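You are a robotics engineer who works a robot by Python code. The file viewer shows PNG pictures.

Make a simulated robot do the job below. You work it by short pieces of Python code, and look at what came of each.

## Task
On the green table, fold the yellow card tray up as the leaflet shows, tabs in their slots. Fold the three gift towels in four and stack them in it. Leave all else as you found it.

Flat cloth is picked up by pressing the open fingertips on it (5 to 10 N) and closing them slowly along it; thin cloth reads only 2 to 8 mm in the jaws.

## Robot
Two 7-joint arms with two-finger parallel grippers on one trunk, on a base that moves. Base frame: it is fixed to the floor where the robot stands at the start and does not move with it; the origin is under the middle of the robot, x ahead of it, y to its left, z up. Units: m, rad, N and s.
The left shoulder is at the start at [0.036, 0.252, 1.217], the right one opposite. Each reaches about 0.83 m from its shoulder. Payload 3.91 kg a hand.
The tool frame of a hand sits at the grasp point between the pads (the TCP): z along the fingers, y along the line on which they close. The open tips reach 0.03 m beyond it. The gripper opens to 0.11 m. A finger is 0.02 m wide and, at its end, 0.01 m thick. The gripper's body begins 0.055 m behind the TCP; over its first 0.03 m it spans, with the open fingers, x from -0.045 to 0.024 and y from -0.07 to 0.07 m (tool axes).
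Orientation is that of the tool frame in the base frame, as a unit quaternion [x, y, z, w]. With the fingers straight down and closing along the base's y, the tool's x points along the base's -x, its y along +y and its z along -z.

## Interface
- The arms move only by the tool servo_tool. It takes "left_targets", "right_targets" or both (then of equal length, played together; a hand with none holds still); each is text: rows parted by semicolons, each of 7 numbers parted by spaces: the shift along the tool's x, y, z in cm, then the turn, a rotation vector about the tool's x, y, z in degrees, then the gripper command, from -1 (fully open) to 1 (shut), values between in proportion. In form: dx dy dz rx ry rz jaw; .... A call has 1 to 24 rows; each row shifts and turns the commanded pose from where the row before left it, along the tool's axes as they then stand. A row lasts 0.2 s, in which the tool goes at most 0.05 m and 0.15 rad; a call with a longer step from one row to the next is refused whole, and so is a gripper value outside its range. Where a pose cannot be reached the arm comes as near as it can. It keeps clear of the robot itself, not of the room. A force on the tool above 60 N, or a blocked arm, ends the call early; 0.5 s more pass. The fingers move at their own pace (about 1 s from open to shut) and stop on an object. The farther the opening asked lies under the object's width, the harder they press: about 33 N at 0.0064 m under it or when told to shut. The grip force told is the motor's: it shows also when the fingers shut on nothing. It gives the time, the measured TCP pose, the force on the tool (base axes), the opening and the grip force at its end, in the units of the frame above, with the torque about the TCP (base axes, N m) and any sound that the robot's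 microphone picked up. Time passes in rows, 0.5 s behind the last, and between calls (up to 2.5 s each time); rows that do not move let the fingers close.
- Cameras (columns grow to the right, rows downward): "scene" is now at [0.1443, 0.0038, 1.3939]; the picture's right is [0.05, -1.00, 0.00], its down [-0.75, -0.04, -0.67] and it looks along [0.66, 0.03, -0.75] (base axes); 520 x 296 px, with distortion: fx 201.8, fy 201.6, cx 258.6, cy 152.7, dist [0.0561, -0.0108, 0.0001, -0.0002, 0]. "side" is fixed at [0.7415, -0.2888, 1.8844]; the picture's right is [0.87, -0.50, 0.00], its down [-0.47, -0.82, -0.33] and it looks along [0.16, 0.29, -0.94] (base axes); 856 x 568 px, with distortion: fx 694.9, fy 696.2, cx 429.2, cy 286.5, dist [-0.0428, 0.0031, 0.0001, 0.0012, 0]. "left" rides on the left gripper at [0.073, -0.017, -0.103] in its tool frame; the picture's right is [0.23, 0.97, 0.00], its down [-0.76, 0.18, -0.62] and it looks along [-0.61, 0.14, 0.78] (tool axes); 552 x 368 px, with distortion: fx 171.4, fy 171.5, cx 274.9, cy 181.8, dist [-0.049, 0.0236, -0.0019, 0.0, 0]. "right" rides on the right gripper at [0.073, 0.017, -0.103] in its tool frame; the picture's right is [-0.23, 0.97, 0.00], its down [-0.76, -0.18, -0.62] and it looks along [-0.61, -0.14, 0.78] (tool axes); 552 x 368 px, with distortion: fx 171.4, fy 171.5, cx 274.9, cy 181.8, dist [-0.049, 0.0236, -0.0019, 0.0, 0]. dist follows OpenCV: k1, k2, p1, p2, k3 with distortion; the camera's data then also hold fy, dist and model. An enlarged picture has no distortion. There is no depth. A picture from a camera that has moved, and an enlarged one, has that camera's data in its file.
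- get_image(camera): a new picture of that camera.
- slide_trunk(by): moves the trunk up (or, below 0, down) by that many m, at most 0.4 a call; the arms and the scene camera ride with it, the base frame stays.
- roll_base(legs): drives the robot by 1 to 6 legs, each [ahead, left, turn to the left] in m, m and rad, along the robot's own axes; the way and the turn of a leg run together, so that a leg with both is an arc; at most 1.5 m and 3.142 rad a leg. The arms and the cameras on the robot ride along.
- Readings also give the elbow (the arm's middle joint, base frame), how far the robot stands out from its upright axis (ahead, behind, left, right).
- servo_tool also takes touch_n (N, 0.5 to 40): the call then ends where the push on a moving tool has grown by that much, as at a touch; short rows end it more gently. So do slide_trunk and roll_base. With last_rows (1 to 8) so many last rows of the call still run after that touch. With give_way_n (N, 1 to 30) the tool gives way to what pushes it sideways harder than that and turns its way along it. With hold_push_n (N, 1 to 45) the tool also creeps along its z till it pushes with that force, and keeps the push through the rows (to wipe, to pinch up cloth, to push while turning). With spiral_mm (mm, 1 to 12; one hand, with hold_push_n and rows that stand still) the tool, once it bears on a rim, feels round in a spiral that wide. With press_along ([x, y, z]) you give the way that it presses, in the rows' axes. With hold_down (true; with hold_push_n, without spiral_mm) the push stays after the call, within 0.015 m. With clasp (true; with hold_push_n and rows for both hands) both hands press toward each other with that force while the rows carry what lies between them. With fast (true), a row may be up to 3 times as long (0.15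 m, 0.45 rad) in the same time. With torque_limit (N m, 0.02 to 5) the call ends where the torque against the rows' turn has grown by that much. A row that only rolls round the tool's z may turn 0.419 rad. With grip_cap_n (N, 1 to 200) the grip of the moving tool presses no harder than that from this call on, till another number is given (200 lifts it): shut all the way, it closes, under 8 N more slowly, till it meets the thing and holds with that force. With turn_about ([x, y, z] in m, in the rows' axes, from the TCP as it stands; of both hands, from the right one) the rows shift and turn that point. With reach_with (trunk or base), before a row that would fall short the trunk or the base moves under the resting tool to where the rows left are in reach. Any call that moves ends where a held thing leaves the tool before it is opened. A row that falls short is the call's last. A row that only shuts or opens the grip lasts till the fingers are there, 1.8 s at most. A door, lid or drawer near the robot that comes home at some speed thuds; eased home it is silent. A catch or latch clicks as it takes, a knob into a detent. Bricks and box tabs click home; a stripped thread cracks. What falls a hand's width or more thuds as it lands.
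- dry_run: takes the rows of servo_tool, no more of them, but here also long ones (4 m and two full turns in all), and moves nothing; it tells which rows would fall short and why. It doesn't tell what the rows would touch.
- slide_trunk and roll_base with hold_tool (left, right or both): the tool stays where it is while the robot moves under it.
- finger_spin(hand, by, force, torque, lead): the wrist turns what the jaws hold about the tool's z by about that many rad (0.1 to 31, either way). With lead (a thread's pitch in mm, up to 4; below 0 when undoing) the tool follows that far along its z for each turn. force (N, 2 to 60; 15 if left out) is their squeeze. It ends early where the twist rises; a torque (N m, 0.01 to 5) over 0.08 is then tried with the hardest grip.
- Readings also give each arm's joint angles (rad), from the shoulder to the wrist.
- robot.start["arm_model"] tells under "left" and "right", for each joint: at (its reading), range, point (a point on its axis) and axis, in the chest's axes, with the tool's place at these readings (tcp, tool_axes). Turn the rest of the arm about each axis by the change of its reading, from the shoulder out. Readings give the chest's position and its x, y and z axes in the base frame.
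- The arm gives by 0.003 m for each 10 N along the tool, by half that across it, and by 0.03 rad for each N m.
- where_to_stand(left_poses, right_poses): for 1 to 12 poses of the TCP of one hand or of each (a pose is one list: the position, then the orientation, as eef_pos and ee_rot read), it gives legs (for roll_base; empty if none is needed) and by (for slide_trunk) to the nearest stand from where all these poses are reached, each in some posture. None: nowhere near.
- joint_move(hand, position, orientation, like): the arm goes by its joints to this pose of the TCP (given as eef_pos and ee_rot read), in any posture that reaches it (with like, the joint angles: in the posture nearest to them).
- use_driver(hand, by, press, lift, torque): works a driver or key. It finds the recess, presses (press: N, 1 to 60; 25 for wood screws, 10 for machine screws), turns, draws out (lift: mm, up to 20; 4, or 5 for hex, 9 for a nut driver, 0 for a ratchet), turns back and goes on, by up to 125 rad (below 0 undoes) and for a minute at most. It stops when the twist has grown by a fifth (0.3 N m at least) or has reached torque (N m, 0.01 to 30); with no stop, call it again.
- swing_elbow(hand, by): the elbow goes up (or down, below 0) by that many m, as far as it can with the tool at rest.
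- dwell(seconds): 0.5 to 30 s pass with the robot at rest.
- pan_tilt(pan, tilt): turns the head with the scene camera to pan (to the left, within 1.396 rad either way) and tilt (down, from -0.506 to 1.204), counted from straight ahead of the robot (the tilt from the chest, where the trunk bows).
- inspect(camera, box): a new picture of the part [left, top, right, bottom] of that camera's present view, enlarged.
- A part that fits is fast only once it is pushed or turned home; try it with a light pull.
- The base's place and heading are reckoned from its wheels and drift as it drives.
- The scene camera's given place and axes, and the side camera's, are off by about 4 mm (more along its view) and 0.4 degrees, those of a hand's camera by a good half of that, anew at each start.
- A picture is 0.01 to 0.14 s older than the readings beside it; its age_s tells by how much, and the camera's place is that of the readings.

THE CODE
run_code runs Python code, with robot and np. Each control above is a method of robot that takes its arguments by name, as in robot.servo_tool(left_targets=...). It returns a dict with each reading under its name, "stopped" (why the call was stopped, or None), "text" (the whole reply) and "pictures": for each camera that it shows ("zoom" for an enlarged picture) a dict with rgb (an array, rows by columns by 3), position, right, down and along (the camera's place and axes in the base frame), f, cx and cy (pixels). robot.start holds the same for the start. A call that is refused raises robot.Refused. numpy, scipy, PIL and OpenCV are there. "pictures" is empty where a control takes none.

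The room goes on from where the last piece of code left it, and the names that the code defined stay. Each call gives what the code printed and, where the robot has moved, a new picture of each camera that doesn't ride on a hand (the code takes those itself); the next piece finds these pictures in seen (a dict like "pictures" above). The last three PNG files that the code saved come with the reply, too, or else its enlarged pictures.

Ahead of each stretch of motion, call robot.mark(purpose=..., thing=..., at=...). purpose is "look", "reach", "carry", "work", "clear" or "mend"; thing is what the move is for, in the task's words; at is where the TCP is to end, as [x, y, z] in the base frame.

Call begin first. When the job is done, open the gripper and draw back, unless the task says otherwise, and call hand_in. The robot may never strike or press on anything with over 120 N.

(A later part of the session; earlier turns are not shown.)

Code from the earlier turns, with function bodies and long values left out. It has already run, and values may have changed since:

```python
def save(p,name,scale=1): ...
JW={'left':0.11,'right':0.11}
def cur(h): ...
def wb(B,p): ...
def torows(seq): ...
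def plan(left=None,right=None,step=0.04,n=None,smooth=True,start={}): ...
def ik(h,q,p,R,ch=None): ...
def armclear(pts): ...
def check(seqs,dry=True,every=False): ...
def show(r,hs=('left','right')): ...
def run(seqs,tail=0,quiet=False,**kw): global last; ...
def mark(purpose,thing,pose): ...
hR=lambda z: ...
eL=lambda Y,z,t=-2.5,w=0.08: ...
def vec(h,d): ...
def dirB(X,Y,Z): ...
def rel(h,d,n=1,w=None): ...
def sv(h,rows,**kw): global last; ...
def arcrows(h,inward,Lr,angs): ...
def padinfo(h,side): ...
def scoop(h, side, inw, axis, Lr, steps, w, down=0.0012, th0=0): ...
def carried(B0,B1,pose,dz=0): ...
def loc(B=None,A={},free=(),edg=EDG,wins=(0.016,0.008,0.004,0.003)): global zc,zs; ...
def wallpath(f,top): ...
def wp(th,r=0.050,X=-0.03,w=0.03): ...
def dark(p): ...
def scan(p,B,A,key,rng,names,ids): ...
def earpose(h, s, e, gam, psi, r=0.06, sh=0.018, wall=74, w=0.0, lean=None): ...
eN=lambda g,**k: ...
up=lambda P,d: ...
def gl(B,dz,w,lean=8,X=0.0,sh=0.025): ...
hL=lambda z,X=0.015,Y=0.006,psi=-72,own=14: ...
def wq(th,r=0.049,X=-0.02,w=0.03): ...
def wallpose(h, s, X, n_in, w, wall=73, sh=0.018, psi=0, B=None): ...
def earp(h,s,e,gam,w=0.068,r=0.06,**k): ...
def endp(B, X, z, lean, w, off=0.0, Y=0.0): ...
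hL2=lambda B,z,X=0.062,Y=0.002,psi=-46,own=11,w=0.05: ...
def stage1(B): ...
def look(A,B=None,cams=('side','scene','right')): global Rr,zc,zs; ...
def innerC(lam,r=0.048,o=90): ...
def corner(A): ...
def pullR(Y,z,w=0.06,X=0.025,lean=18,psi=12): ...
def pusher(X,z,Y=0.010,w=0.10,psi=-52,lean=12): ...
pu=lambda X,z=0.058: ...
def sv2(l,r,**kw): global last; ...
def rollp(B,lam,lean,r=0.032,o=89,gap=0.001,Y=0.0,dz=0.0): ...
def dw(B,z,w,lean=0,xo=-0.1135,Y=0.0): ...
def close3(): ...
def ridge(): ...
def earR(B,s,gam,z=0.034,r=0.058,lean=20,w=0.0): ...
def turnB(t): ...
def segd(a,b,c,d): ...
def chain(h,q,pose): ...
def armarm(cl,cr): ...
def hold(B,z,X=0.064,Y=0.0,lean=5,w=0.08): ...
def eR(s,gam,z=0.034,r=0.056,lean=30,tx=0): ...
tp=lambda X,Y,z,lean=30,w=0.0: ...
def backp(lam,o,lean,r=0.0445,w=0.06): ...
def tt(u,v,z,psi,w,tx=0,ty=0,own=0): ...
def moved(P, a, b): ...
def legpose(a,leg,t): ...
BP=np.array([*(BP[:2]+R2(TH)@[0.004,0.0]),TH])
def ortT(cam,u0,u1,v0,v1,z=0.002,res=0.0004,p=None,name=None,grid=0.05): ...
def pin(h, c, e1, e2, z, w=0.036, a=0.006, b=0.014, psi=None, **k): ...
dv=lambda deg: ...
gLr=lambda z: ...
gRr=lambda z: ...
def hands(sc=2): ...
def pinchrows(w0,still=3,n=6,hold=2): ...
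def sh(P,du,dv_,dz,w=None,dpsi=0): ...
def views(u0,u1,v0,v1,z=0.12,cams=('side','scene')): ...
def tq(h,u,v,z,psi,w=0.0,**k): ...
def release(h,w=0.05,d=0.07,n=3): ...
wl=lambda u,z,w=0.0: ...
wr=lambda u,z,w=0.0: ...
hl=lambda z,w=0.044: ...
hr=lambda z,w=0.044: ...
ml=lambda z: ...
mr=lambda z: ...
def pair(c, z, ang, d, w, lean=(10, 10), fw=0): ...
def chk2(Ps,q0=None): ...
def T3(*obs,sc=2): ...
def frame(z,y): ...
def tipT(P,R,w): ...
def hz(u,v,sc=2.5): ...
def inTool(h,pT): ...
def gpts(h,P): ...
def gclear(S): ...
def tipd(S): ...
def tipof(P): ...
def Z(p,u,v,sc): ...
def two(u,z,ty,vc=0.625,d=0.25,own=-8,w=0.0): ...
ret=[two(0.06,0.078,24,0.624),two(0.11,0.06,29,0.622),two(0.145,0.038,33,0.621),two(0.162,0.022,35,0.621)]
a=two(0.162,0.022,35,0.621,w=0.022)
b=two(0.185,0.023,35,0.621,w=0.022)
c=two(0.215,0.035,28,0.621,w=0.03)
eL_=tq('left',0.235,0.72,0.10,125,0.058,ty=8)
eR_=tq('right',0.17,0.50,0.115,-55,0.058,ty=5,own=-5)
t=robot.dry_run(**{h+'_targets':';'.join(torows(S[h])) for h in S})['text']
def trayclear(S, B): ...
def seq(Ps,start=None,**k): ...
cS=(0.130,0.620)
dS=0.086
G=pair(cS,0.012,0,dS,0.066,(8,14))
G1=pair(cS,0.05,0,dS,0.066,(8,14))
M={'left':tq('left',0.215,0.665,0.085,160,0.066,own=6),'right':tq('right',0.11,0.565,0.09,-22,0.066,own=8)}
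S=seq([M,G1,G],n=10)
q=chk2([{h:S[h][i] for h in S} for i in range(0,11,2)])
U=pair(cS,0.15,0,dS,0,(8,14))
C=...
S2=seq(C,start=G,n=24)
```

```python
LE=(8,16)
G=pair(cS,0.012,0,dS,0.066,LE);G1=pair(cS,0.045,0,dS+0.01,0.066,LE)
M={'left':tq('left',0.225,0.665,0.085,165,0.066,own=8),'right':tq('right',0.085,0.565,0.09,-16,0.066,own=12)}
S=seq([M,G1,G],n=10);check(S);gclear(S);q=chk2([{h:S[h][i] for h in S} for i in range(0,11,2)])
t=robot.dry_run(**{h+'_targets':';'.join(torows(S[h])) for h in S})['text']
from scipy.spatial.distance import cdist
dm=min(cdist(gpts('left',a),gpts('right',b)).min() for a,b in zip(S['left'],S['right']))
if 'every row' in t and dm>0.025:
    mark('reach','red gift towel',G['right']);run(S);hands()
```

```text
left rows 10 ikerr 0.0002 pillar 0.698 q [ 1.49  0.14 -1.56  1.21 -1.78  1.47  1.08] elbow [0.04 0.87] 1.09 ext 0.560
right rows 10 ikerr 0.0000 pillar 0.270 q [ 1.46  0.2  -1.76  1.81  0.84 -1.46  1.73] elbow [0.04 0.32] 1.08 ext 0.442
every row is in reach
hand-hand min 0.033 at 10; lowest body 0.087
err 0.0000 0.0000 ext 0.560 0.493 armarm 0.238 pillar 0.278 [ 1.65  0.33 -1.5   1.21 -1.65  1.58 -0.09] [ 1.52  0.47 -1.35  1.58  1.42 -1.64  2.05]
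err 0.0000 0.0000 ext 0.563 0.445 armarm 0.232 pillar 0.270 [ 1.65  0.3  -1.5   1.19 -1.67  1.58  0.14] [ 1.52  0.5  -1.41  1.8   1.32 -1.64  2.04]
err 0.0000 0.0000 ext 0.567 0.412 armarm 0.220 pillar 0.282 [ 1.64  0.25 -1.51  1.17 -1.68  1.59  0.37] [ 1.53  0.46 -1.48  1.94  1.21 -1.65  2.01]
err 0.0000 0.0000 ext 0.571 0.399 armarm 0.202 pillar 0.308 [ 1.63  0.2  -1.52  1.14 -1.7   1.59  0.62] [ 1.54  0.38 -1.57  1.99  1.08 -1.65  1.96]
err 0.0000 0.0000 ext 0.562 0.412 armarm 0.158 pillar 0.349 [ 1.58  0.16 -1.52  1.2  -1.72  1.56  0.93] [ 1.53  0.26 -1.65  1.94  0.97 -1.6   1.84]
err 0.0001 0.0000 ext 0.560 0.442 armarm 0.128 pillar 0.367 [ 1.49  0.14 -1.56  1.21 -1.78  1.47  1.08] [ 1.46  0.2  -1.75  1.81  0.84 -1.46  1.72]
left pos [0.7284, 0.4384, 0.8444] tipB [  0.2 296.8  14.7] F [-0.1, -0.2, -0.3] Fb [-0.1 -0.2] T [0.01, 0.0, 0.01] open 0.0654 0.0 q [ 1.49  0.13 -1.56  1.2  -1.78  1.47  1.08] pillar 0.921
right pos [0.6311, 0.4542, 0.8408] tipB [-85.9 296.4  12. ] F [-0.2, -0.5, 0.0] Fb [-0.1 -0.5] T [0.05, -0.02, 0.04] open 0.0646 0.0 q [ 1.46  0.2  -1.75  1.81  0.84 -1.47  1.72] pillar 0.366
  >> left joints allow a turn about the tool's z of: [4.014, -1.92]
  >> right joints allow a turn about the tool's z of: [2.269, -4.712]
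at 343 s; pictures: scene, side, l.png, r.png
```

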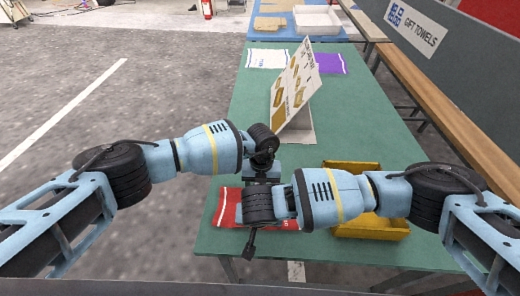

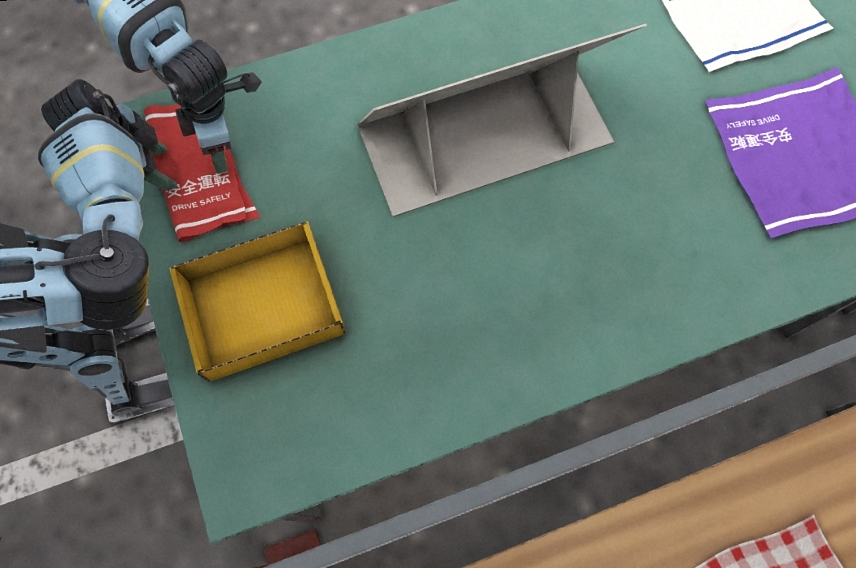

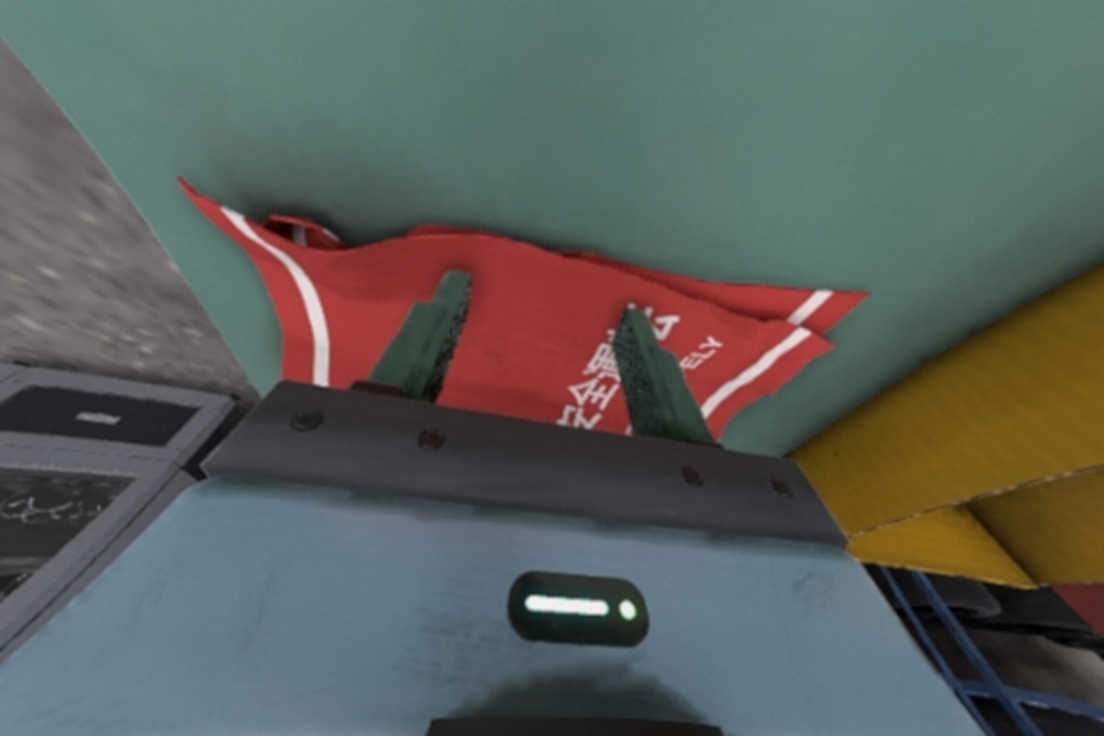

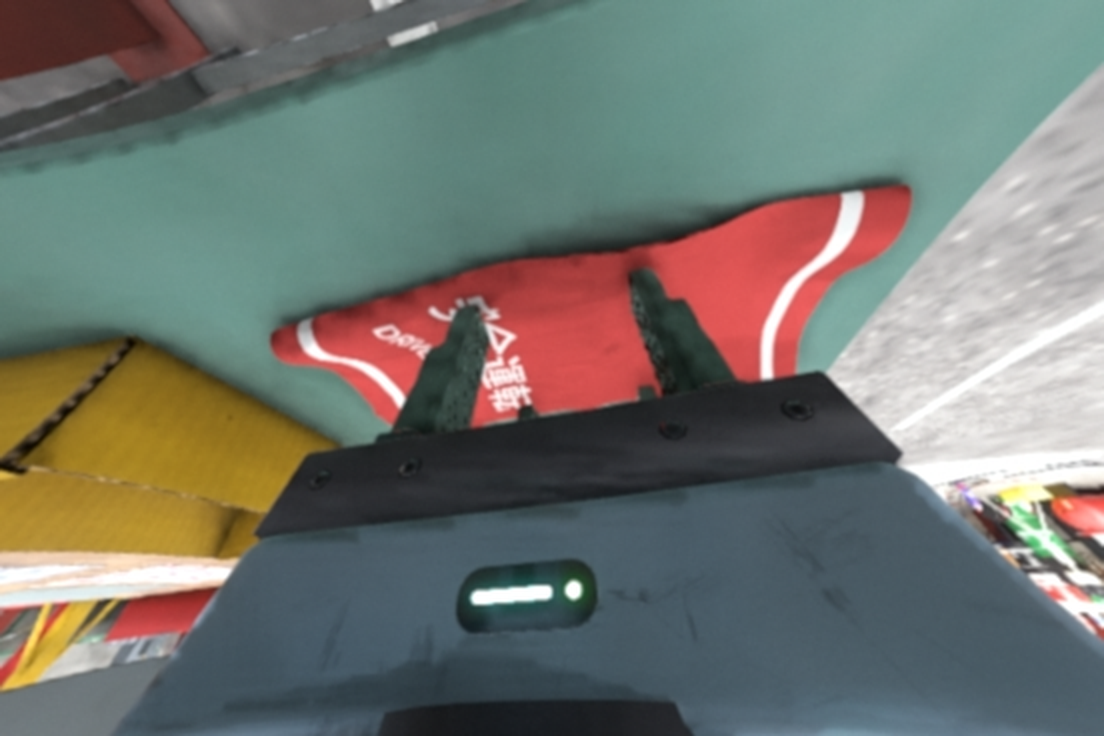

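```python
mark('work','red gift towel',G['right'])
rows=pinchrows(0.066,6,9,3);sv2(rows,rows,hold_push_n=7);JW['left']=JW['right']=0
hands();ortT('side',0.0,0.35,0.44,0.81,z=0.008,name='a.png')
```

```text
left pos [0.7257, 0.4386, 0.8346] tipB [ -2.5 296.3   4.9] F [-0.3, 0.1, 5.8] Fb [-0.3  0.1] T [-0.02, -0.01, 0.01] open 0.0126 31.2 q [ 1.47  0.13 -1.57  1.19 -1.79  1.45  1.07] pillar 0.921
right pos [0.6354, 0.4545, 0.8299] tipB [-81.5 297.7   1.1] F [-0.2, -0.2, 8.9] Fb [-0.2 -0.2] T [0.02, -0.09, 0.03] open 0.0038 32.8 q [ 1.44  0.2  -1.75  1.78  0.81 -1.44  1.7 ] pillar 0.366
  >> left_mean force: [-0.11, 0.2, 6.21]
  >> right_mean force: [-0.01, -0.68, 6.0]
  >> left joints allow a turn about the tool's z of: [4.014, -1.92]
  >> right joints allow a turn about the tool's z of: [2.269, -4.712]
at 349 s; pictures: scene, side, l.png, r.png, a.png
```

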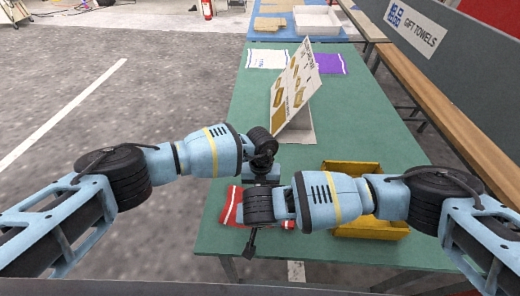

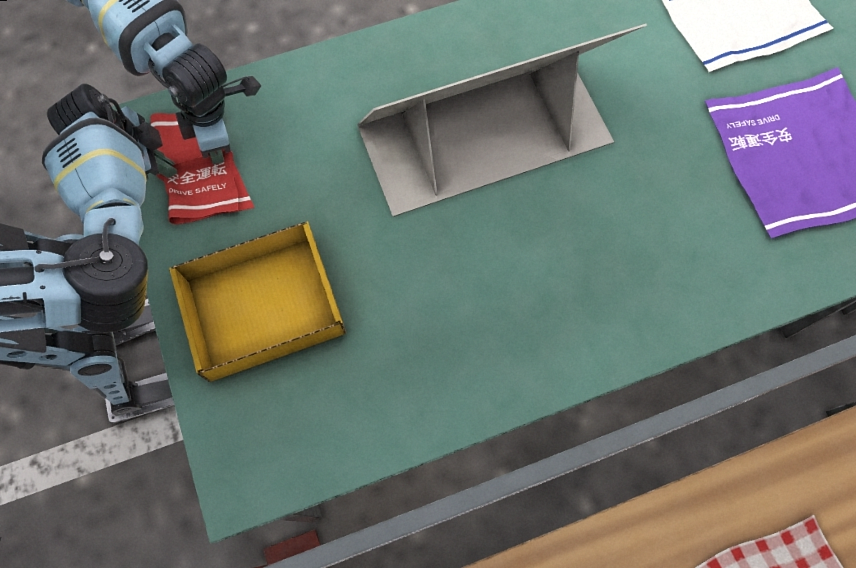

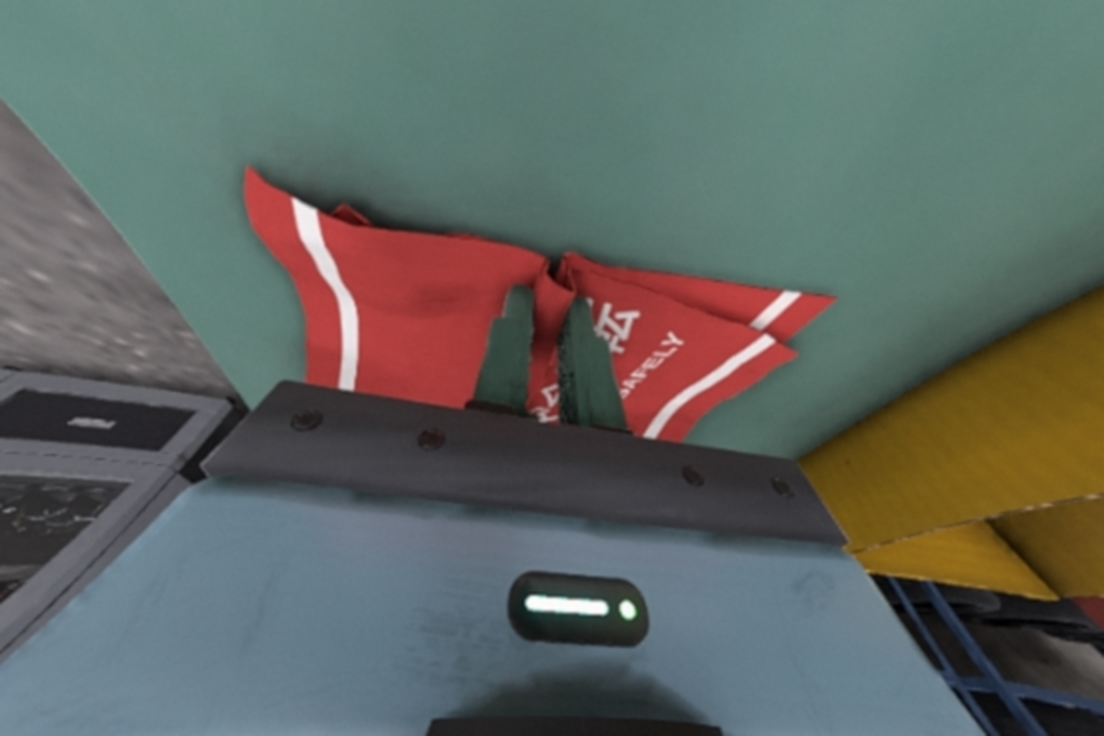

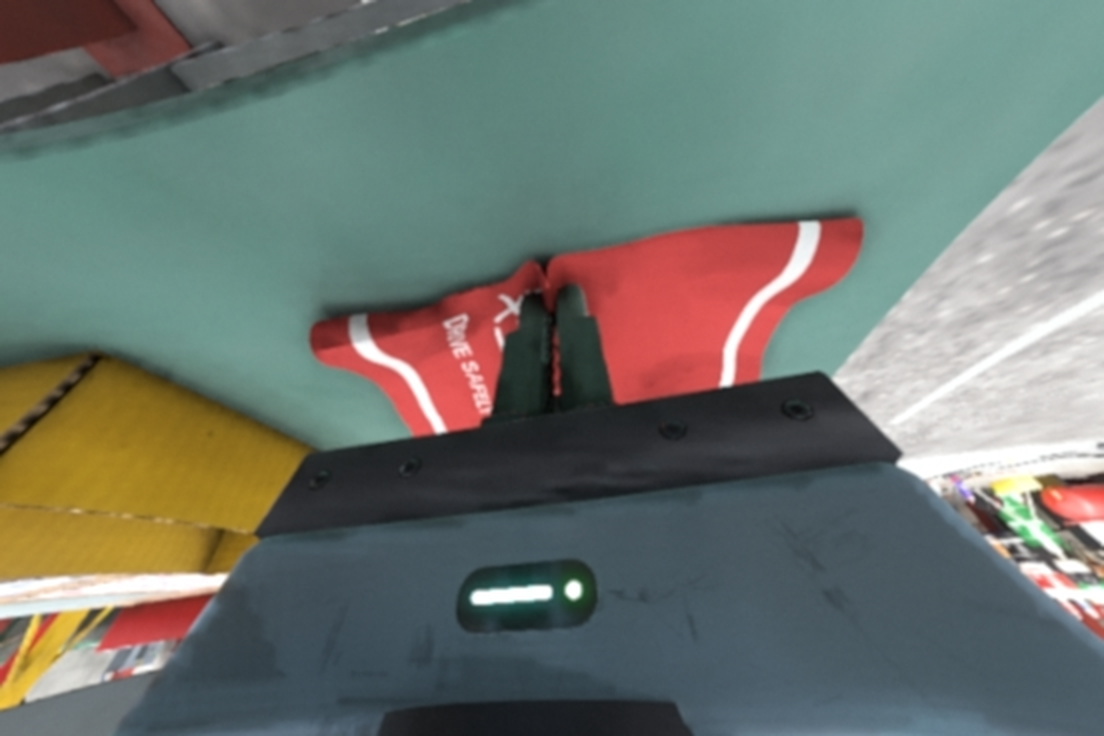

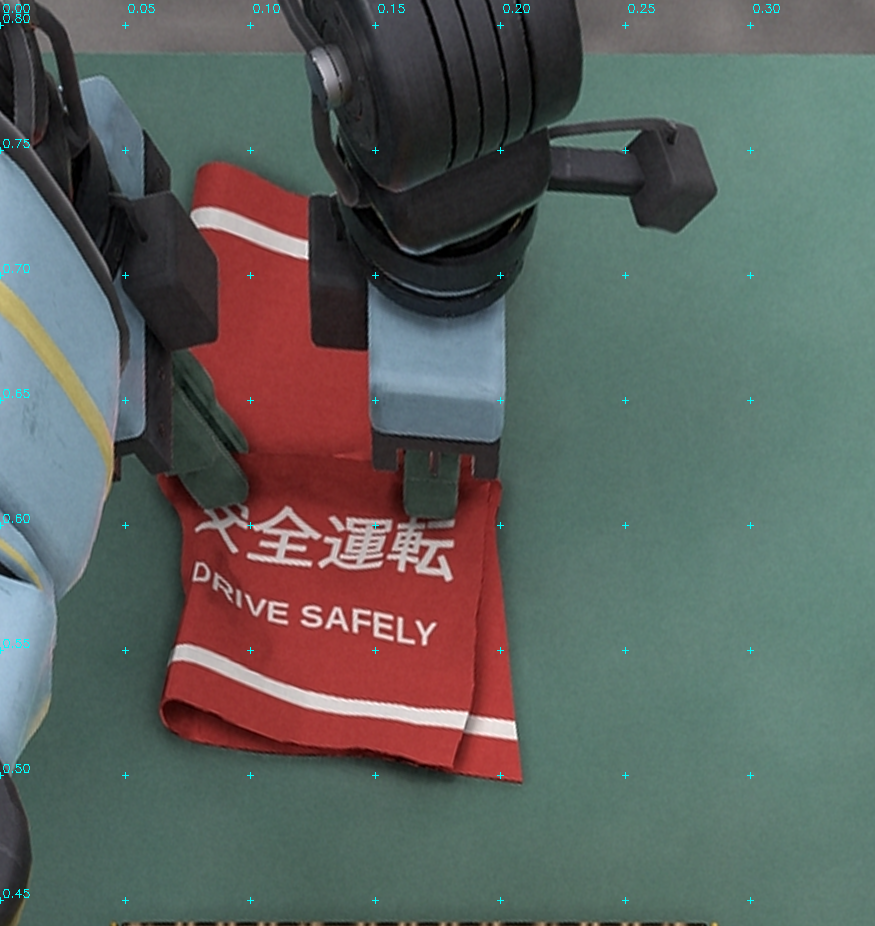

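```python
cS2=(0.131,0.620);dS=0.082
U=pair(cS2,0.06,0,dS,0,LE)
S=seq([U],n=4);gclear(S);mark('work','red gift towel',U['right']);run(S)
hands();ortT('side',0.0,0.35,0.44,0.81,z=0.008,name='a.png')
```

```text
hand-hand min 0.027 at 0; lowest body 0.075
left pos [0.7271, 0.439, 0.8892] tipB [ -1.4 297.   59.5] F [-2.7, 0.1, -0.3] Fb [-2.7 -0.3] T [0.05, 0.14, 0.01] open 0.0118 28.5 q [ 1.55  0.16 -1.52  1.29 -1.74  1.54  1.12] pillar 0.932
right pos [0.6348, 0.453, 0.886] tipB [-82.1 295.7  57.1] F [3.4, -0.8, -0.2] Fb [ 3.5 -0.2] T [0.04, -0.06, 0.04] open 0.0036 33.1 q [ 1.52  0.21 -1.68  1.87  0.92 -1.55  1.71] pillar 0.364
  >> left joints allow a turn about the tool's z of: [4.014, -1.92]
  >> right joints allow a turn about the tool's z of: [2.269, -5.061]
at 351 s; pictures: scene, side, l.png, r.png, a.png
```

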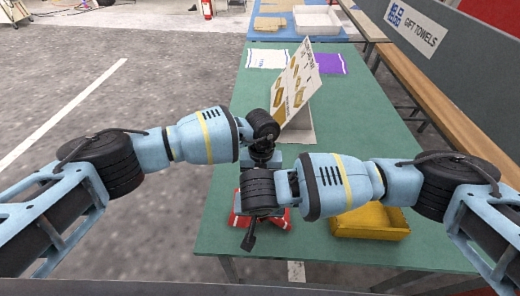

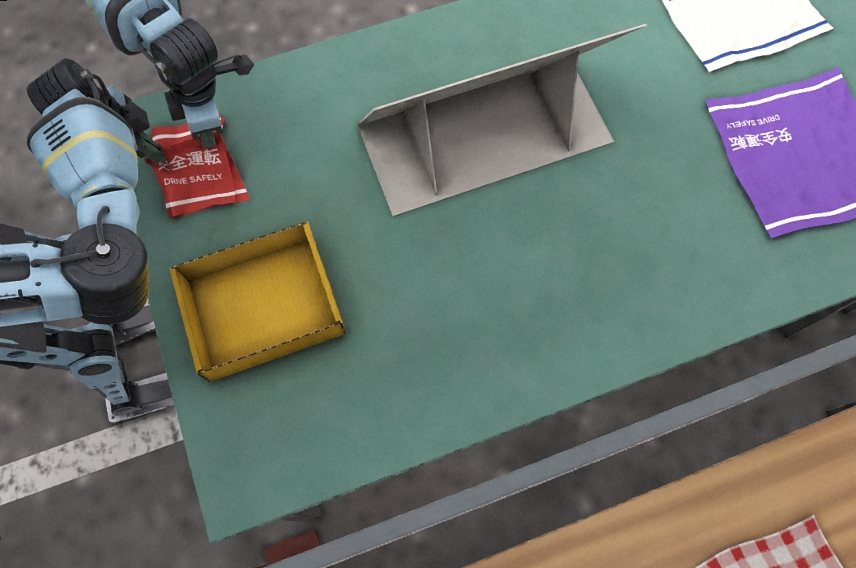

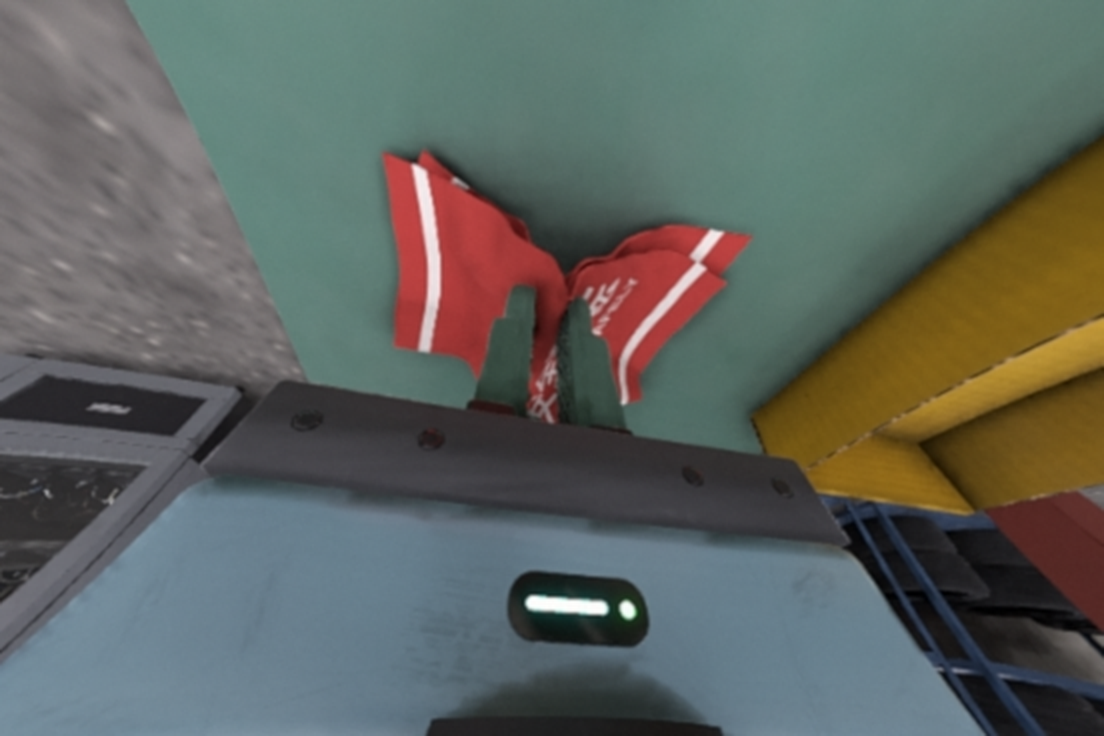

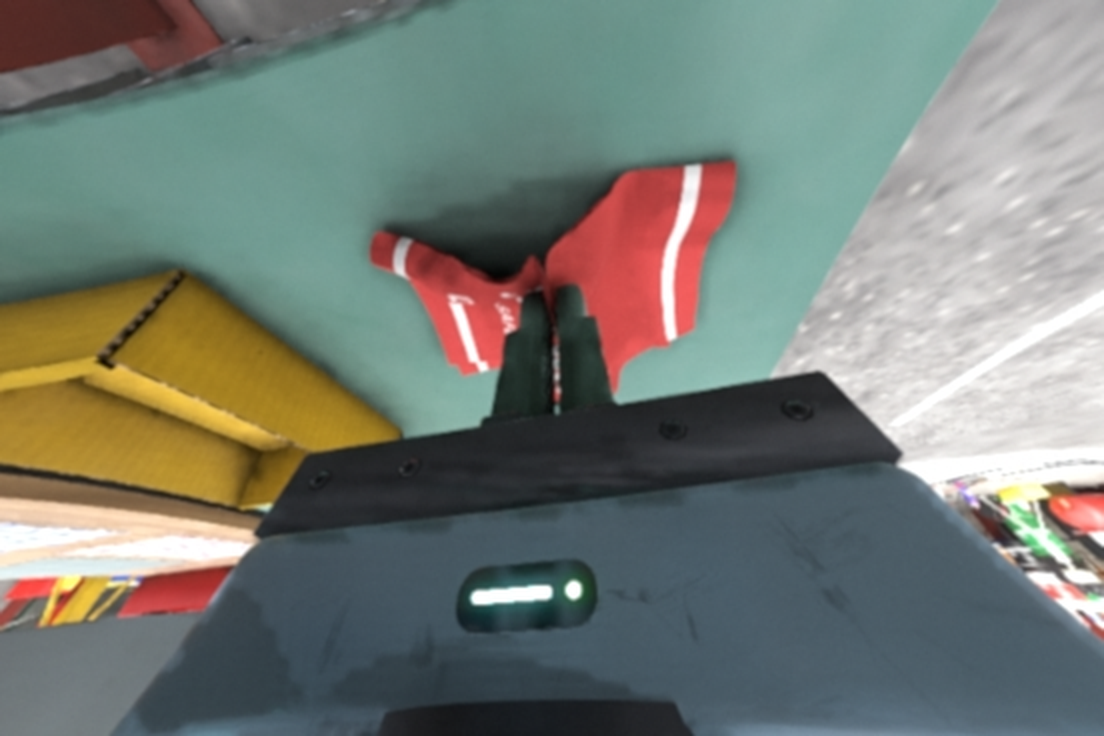

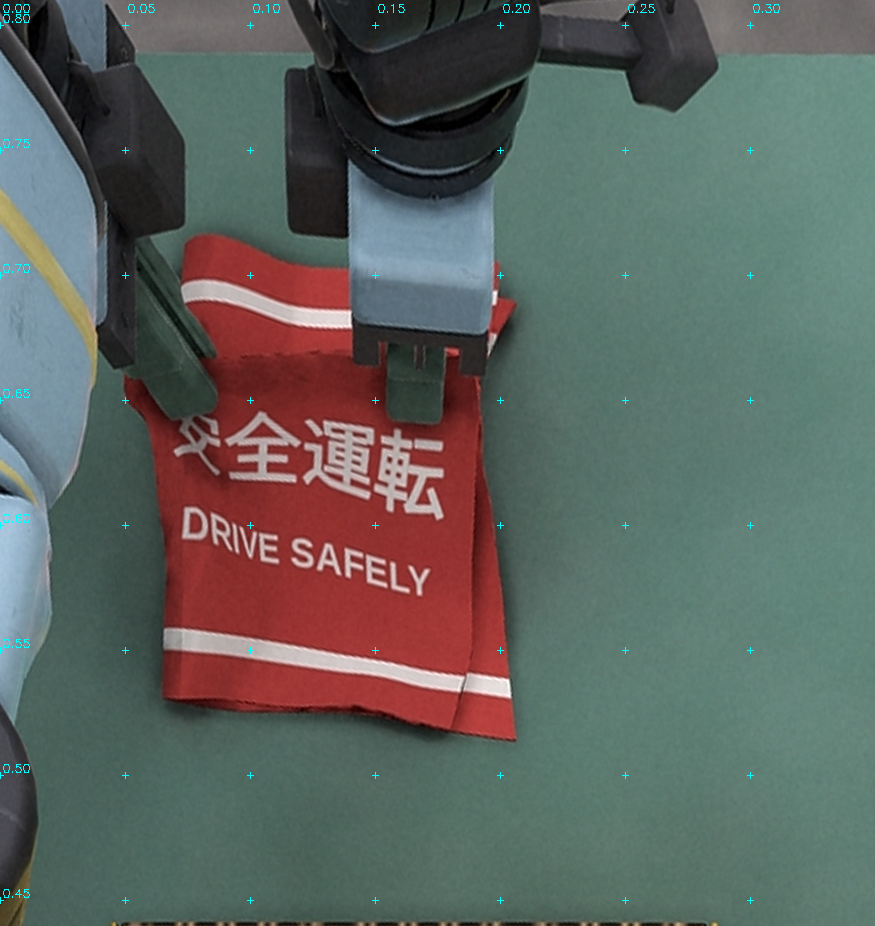

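```python
dS=0.0795
C=[pair(cS2,0.14,0,dS,0,LE),pair((0.175,0.54),0.20,28,dS,0,(12,14),-8),pair((0.22,0.42),0.215,62,dS,0,(17,11),-16),pair((0.243,0.328),0.205,88,dS,0,(19,8),-20)]
S=seq(C,n=20);check(S);gclear(S);trayclear(S,BP);print(tipd(S));q=chk2([{h:S[h][i] for h in S} for i in range(0,21,4)])
D=[pair((0.246,0.323),0.14,90,dS,0,(19,8),-20),pair((0.215,0.323),0.108,90,dS,0,(19,8),-19),pair((0.17,0.323),0.063,90,dS,0,(19,8),-18),pair((0.128,0.323),0.026,90,dS,0,(19,8),-17)]
S2=seq(D,start=C[-1],n=12);gclear(S2);trayclear(S2,BP);_=chk2([{h:S2[h][i] for h in S} for i in range(0,13,3)],q)
SS={h:S[h][::2]+S2[h][1:] for h in S};print(robot.dry_run(**{h+'_targets':';'.join(torows(SS[h])) for h in S})['text'])
```

```text
left rows 20 ikerr 0.0000 pillar 0.520 q [ 1.74 -0.36 -1.39  0.84 -1.97  1.21  2.67] elbow [0.03 0.71] 1.19 ext 0.609
right rows 20 ikerr 0.0000 pillar 0.124 q [ 1.81  1.07 -1.53  1.81  1.4  -1.23 -0.8 ] elbow [-0.08  0.08] 1.21 ext 0.444
left hand would fall short: row 20 (row 20: the arm would meet the robot's body; short by 0.01 m and 0.052 rad; no clear posture reaches the last pose from here; it does with the base 0.0 m ahead and -0.1 to the left; it does with the tool turned by [-0.07, -0.244, 0.087] rad about the base axes; with reach_with the robot looks for a place from which the rows are in reach)
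hand-hand min 0.027 at 3; lowest body 0.132
tray clearance 0.137 ('right', 20, array([ 0.057, -0.044,  0.198]))
[0.081 0.08  0.08  0.079 0.079 0.079 0.079 0.08  0.08  0.079 0.078 0.077 0.077 0.078 0.078 0.079 0.08  0.08  0.08  0.08  0.08 ]
err 0.0000 0.0000 ext 0.548 0.428 armarm 0.123 pillar 0.364 [ 1.55  0.16 -1.52  1.29 -1.74  1.55  1.12] [ 1.52  0.21 -1.68  1.87  0.92 -1.55  1.71]
err 0.0000 0.0000 ext 0.531 0.401 armarm 0.121 pillar 0.357 [ 1.68  0.2  -1.41  1.39 -1.62  1.67  1.28] [ 1.69  0.24 -1.54  1.98  1.13 -1.67  1.61]
err 0.0001 0.0000 ext 0.563 0.387 armarm 0.125 pillar 0.275 [ 1.71  0.09 -1.32  1.19 -1.59  1.61  1.52] [ 1.8   0.49 -1.52  2.04  1.25 -1.61  1.07]
err 0.0001 0.0002 ext 0.573 0.385 armarm 0.124 pillar 0.202 [ 1.72  0.   -1.3   1.13 -1.66  1.47  1.87] [ 1.84  0.73 -1.54  2.05  1.26 -1.5   0.5 ]
err 0.0000 0.0000 ext 0.586 0.404 armarm 0.128 pillar 0.152 [ 1.73 -0.13 -1.32  1.04 -1.79  1.31  2.25] [ 1.86  0.93 -1.55  1.97  1.3  -1.37 -0.13]
err 0.0000 0.0000 ext 0.609 0.444 armarm 0.126 pillar 0.124 [ 1.75 -0.36 -1.4   0.84 -1.97  1.21  2.68] [ 1.83  1.07 -1.55  1.81  1.41 -1.22 -0.79]
hand-hand min 0.034 at 1; lowest body 0.080
tray clearance 0.016 ('left', 12, array([-0.119,  0.09 ,  0.084]))
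err 0.0000 0.0000 ext 0.609 0.444 armarm 0.126 pillar 0.124 [ 1.75 -0.36 -1.4   0.84 -1.97  1.21  2.68] [ 1.83  1.07 -1.55  1.81  1.41 -1.22 -0.79]
err 0.0111 0.0000 ext 0.617 0.455 armarm 0.126 pillar 0.126 [ 1.66 -0.38 -1.46  0.76 -2.01  1.11  2.69] [ 1.74  1.06 -1.6   1.76  1.35 -1.09 -0.84]
err 0.0002 0.0000 ext 0.602 0.435 armarm 0.126 pillar 0.119 [ 1.58 -0.35 -1.53  0.91 -2.08  1.1   2.83] [ 1.66  1.11 -1.64  1.84  1.27 -1.02 -0.78]
err 0.0001 0.0000 ext 0.585 0.412 armarm 0.126 pillar 0.116 [ 1.51 -0.31 -1.6   1.04 -2.16  1.08  2.96] [ 1.58  1.16 -1.69  1.94  1.16 -0.95 -0.7 ]
err 0.0008 0.0000 ext 0.572 0.393 armarm 0.126 pillar 0.117 [ 1.3  -0.29 -1.5   1.14 -2.4   1.18  2.98] [ 1.5   1.21 -1.74  2.02  1.03 -0.89 -0.61]
left hand would fall short: row 10, 11, 12, 13, 14, 15, 16, 17 (row 10: the arm would meet the robot's body; short by 0.011 m and 0.052 rad; no clear posture reaches the last pose from here; it does with the base -0.071 m ahead and -0.071 to the left and the trunk moved by -0.15; with reach_with the robot looks for a place from which the rows are in reach)
at 351 s; pictures: scene, side
```

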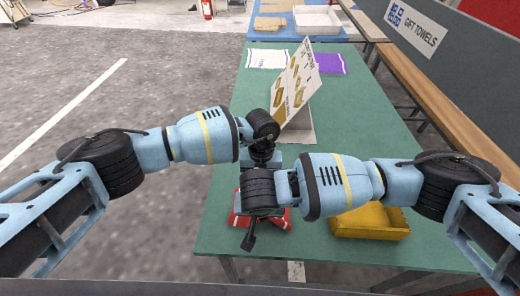

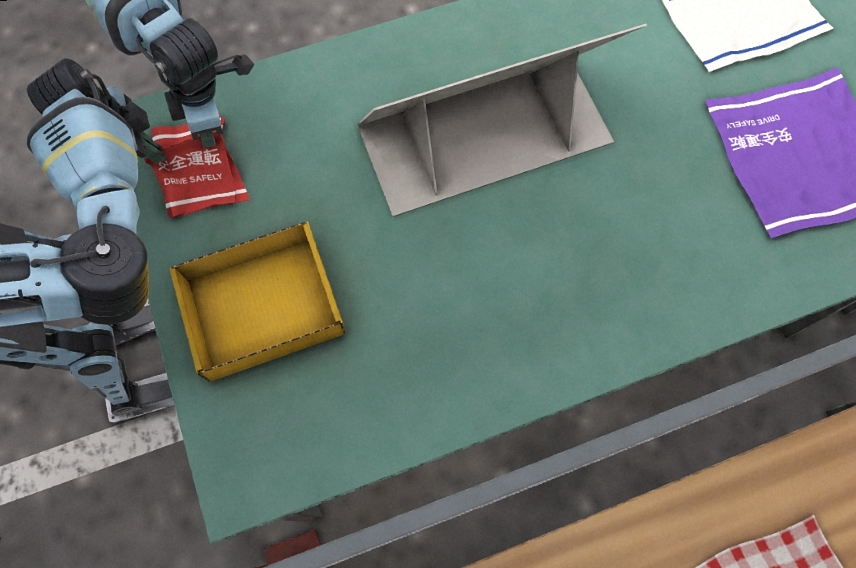

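```python
def mk(l,r,f0,f1,uS=0.243,vT=0.328,a=90,lend=None):
    lend=lend or l
    C=[pair(cS2,0.14,0,dS,0,LE),pair((0.175,0.54),0.20,28,dS,0,(13,13),-8),pair((0.215,0.42),0.215,62,dS,0,((l+13)/2+2,(r+13)/2-2),f0*0.75),pair((uS-0.003,vT+0.005),0.205,a-2,dS,0,(l,r),f0)]
    D=[pair((uS,vT),0.14,a,dS,0,(l,r),f0),pair((uS-0.03,vT),0.108,a,dS,0,(l,r),f0*.7+f1*.3),pair((0.17,vT),0.063,a,dS,0,((l+lend)/2,r+(l-lend)/2),f0*.35+f1*.65),pair((0.128,vT),0.026,a,dS,0,(lend,r+l-lend),f1)]
    return C,D
for args in((26,0,-24,-17),(26,0,-30,-17),(30,-4,-26,-17),(30,-4,-32,-20),(34,-8,-26,-17)):
    C,D=mk(*args);S=seq(C,n=12);S2=seq(D,start=C[-1],n=10);SS={h:S[h]+S2[h][1:] for h in S}
    print(args,robot.dry_run(**{h+'_targets':';'.join(torows(SS[h])) for h in S})['text'][:200]);trayclear(S2,BP)
```

```text
(26, 0, -24, -17) every row is in reach
tray clearance 0.011 ('left', 10, array([-0.071,  0.08 ,  0.076]))
(26, 0, -30, -17) every row is in reach
tray clearance 0.011 ('left', 10, array([-0.071,  0.08 ,  0.076]))
(30, -4, -26, -17) every row is in reach
tray clearance 0.007 ('left', 10, array([-0.07 ,  0.083,  0.074]))
(30, -4, -32, -20) every row is in reach
tray clearance 0.006 ('left', 10, array([-0.072,  0.083,  0.073]))
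(34, -8, -26, -17) every row is in reach
tray clearance 0.004 ('left', 10, array([-0.069,  0.087,  0.072]))
at 351 s; pictures: scene, side
```

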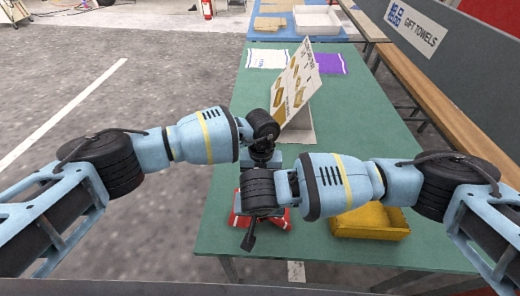

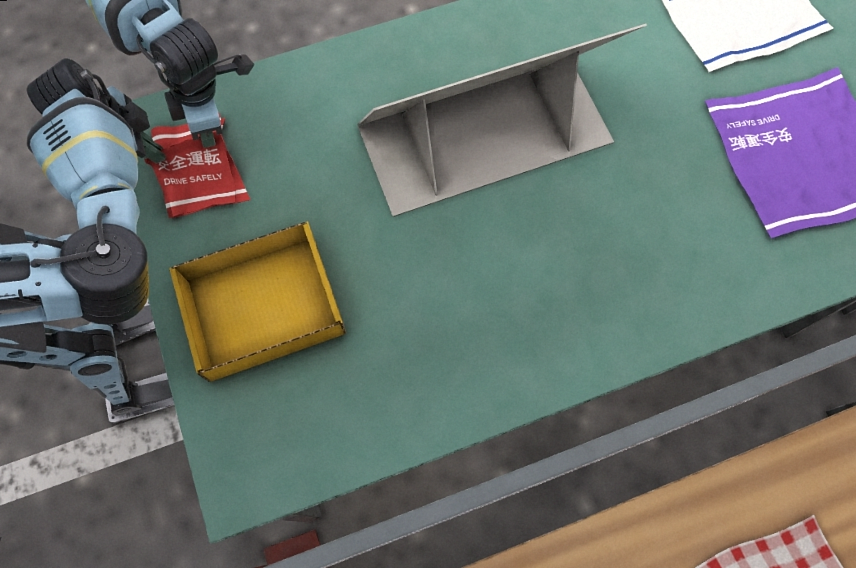

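```python
C,D=mk(26,0,-24,-17,vT=0.325,lend=22);S=seq(C,n=22);S2=seq(D,start=C[-1],n=10);gclear(S);trayclear(S2,BP);print(tipd(S),tipd(S2))
q=chk2([{h:S[h][i] for h in S} for i in(5,10,14,18,22)]+[{h:S2[h][i] for h in S} for i in(3,6,10)])
SS={h:S[h][::2]+S2[h][1:] for h in S};t=robot.dry_run(**{h+'_targets':';'.join(torows(SS[h])) for h in S})['text'];print(t)
if 'every row' in t:
    mark('carry','red gift towel',C[-1]['right']);run(S);hands()
```

```text
hand-hand min 0.027 at 3; lowest body 0.132
tray clearance 0.015 ('left', 10, array([-0.118,  0.096,  0.082]))
[0.081 0.08  0.08  0.08  0.079 0.079 0.08  0.08  0.081 0.08  0.078 0.077 0.077 0.077 0.078 0.078 0.079 0.08  0.081 0.08  0.08  0.08  0.08 ] [0.08 0.08 0.08 0.08 0.08 0.08 0.08 0.08 0.08 0.08 0.08]
err 0.0000 0.0000 ext 0.535 0.400 armarm 0.122 pillar 0.349 [ 1.68  0.19 -1.39  1.36 -1.61  1.67  1.31] [ 1.71  0.26 -1.54  1.99  1.16 -1.67  1.54]
err 0.0000 0.0000 ext 0.567 0.390 armarm 0.123 pillar 0.259 [ 1.71  0.08 -1.3   1.17 -1.59  1.58  1.6 ] [ 1.82  0.54 -1.53  2.03  1.27 -1.6   0.92]
err 0.0002 0.0001 ext 0.569 0.392 armarm 0.122 pillar 0.205 [ 1.69  0.02 -1.27  1.16 -1.66  1.41  1.91] [ 1.87  0.72 -1.56  2.02  1.28 -1.56  0.42]
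err 0.0000 0.0001 ext 0.572 0.402 armarm 0.125 pillar 0.162 [ 1.68 -0.08 -1.3   1.14 -1.81  1.24  2.28] [ 1.89  0.89 -1.6   1.98  1.25 -1.46 -0.09]
err 0.0000 0.0000 ext 0.583 0.421 armarm 0.123 pillar 0.129 [ 1.69 -0.23 -1.39  1.06 -2.05  1.11  2.74] [ 1.87  1.05 -1.62  1.9   1.22 -1.27 -0.62]
err 0.0001 0.0001 ext 0.593 0.434 armarm 0.123 pillar 0.131 [ 1.59 -0.27 -1.46  0.98 -2.13  1.01  2.77] [ 1.76  1.03 -1.68  1.85  1.13 -1.13 -0.64]
err 0.0001 0.0000 ext 0.576 0.411 armarm 0.123 pillar 0.121 [ 1.5  -0.24 -1.53  1.11 -2.2   1.02  2.91] [ 1.68  1.09 -1.73  1.94  1.06 -1.08 -0.57]
err 0.0003 0.0002 ext 0.564 0.388 armarm 0.124 pillar 0.116 [ 1.29 -0.25 -1.5   1.19 -2.4   1.13  2.98] [ 1.55  1.17 -1.79  2.04  0.96 -0.96 -0.51]
every row is in reach
left pos [0.7418, 0.195, 1.0349] tipB [ 67.6  44.9 210.4] F [-0.5, -3.3, -2.1] Fb [ 0.  -3.3] T [-0.03, 0.0, -0.01] open 0.0109 25.7 q [ 1.68 -0.24 -1.38  1.07 -2.08  1.12  2.74] pillar 0.801
right pos [0.7221, 0.1062, 1.028] tipB [ 63.9 -32.5 200.6] F [0.5, 2.9, 0.7] Fb [0.  2.9] T [0.17, -0.09, 0.03] open 0.0036 33.6 q [ 1.85  1.05 -1.6   1.91  1.22 -1.28 -0.62] pillar 0.127
  >> left joints allow a turn about the tool's z of: [5.76, -0.349]
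  >> right joints allow a turn about the tool's z of: [3.665, -2.443]
at 356 s; pictures: scene, side, l.png, r.png
```

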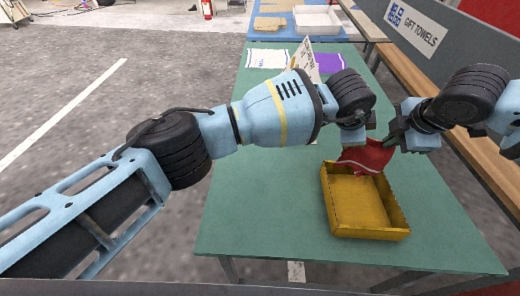

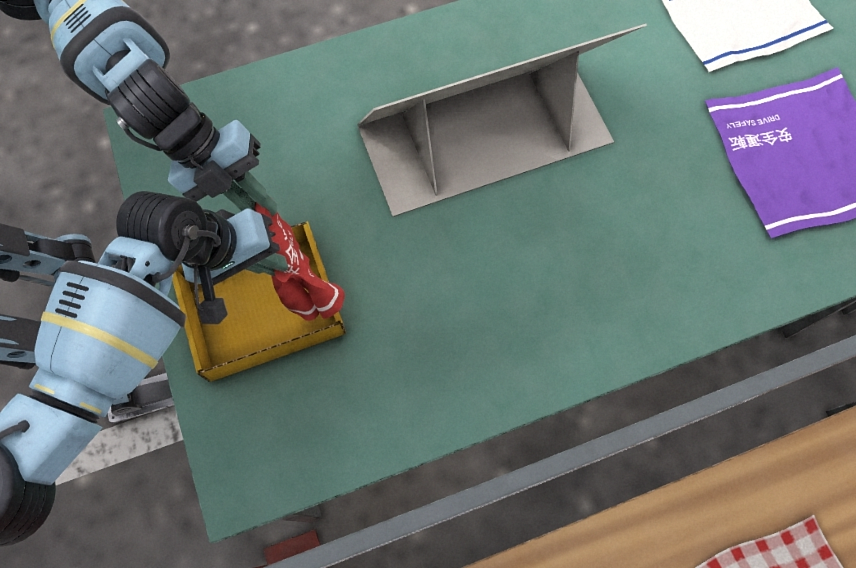

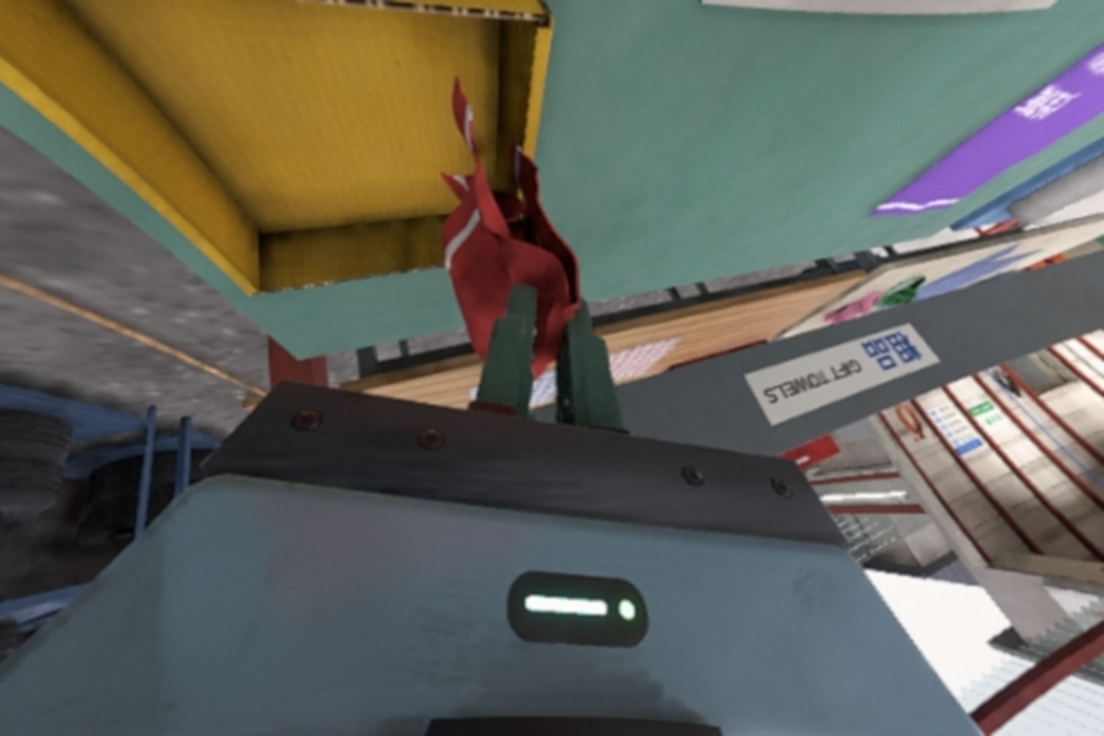

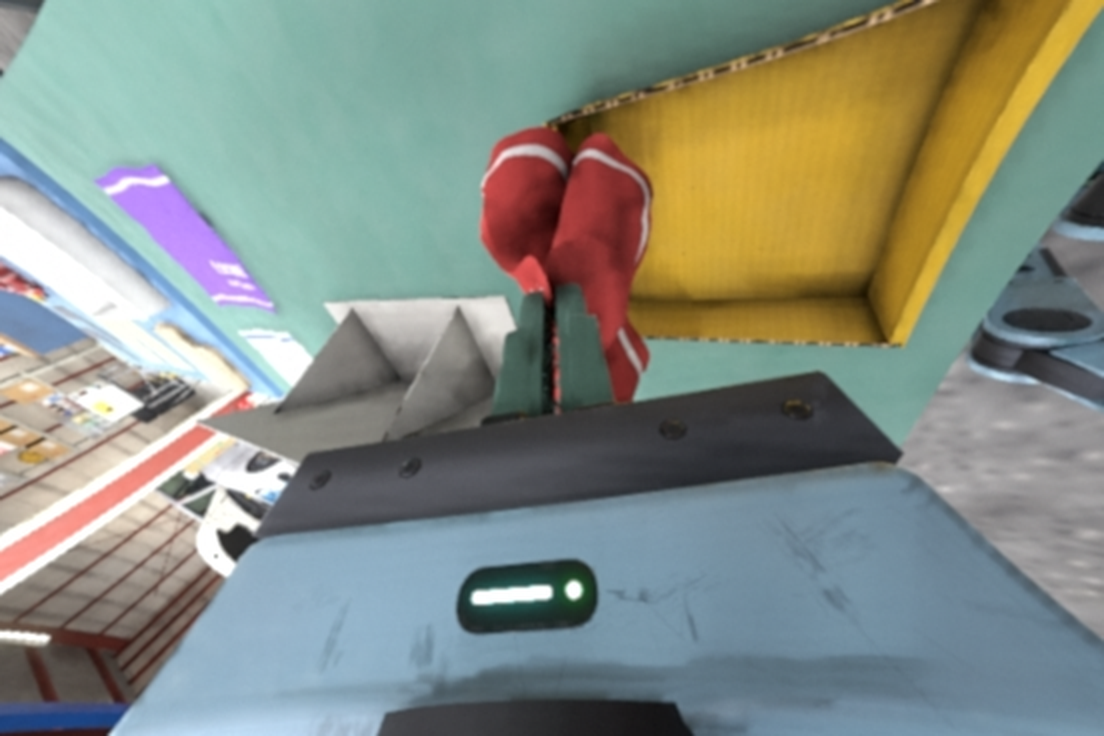

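```python
ZS=robot.inspect(camera='scene',box=[315,125,415,195])['pictures']['zoom'];save(ZS,'a.png',2.5)
ZD=robot.inspect(camera='side',box=[230,190,370,350])['pictures']['zoom'];save(ZD,'b.png',1.5)
ZR=robot.inspect(camera='right',box=[220,45,350,210])['pictures']['zoom'];save(ZR,'c.png',2)
ZL=robot.inspect(camera='left',box=[200,25,310,190])['pictures']['zoom']
```

```text
at 357 s; pictures: a.png, b.png, c.png
```

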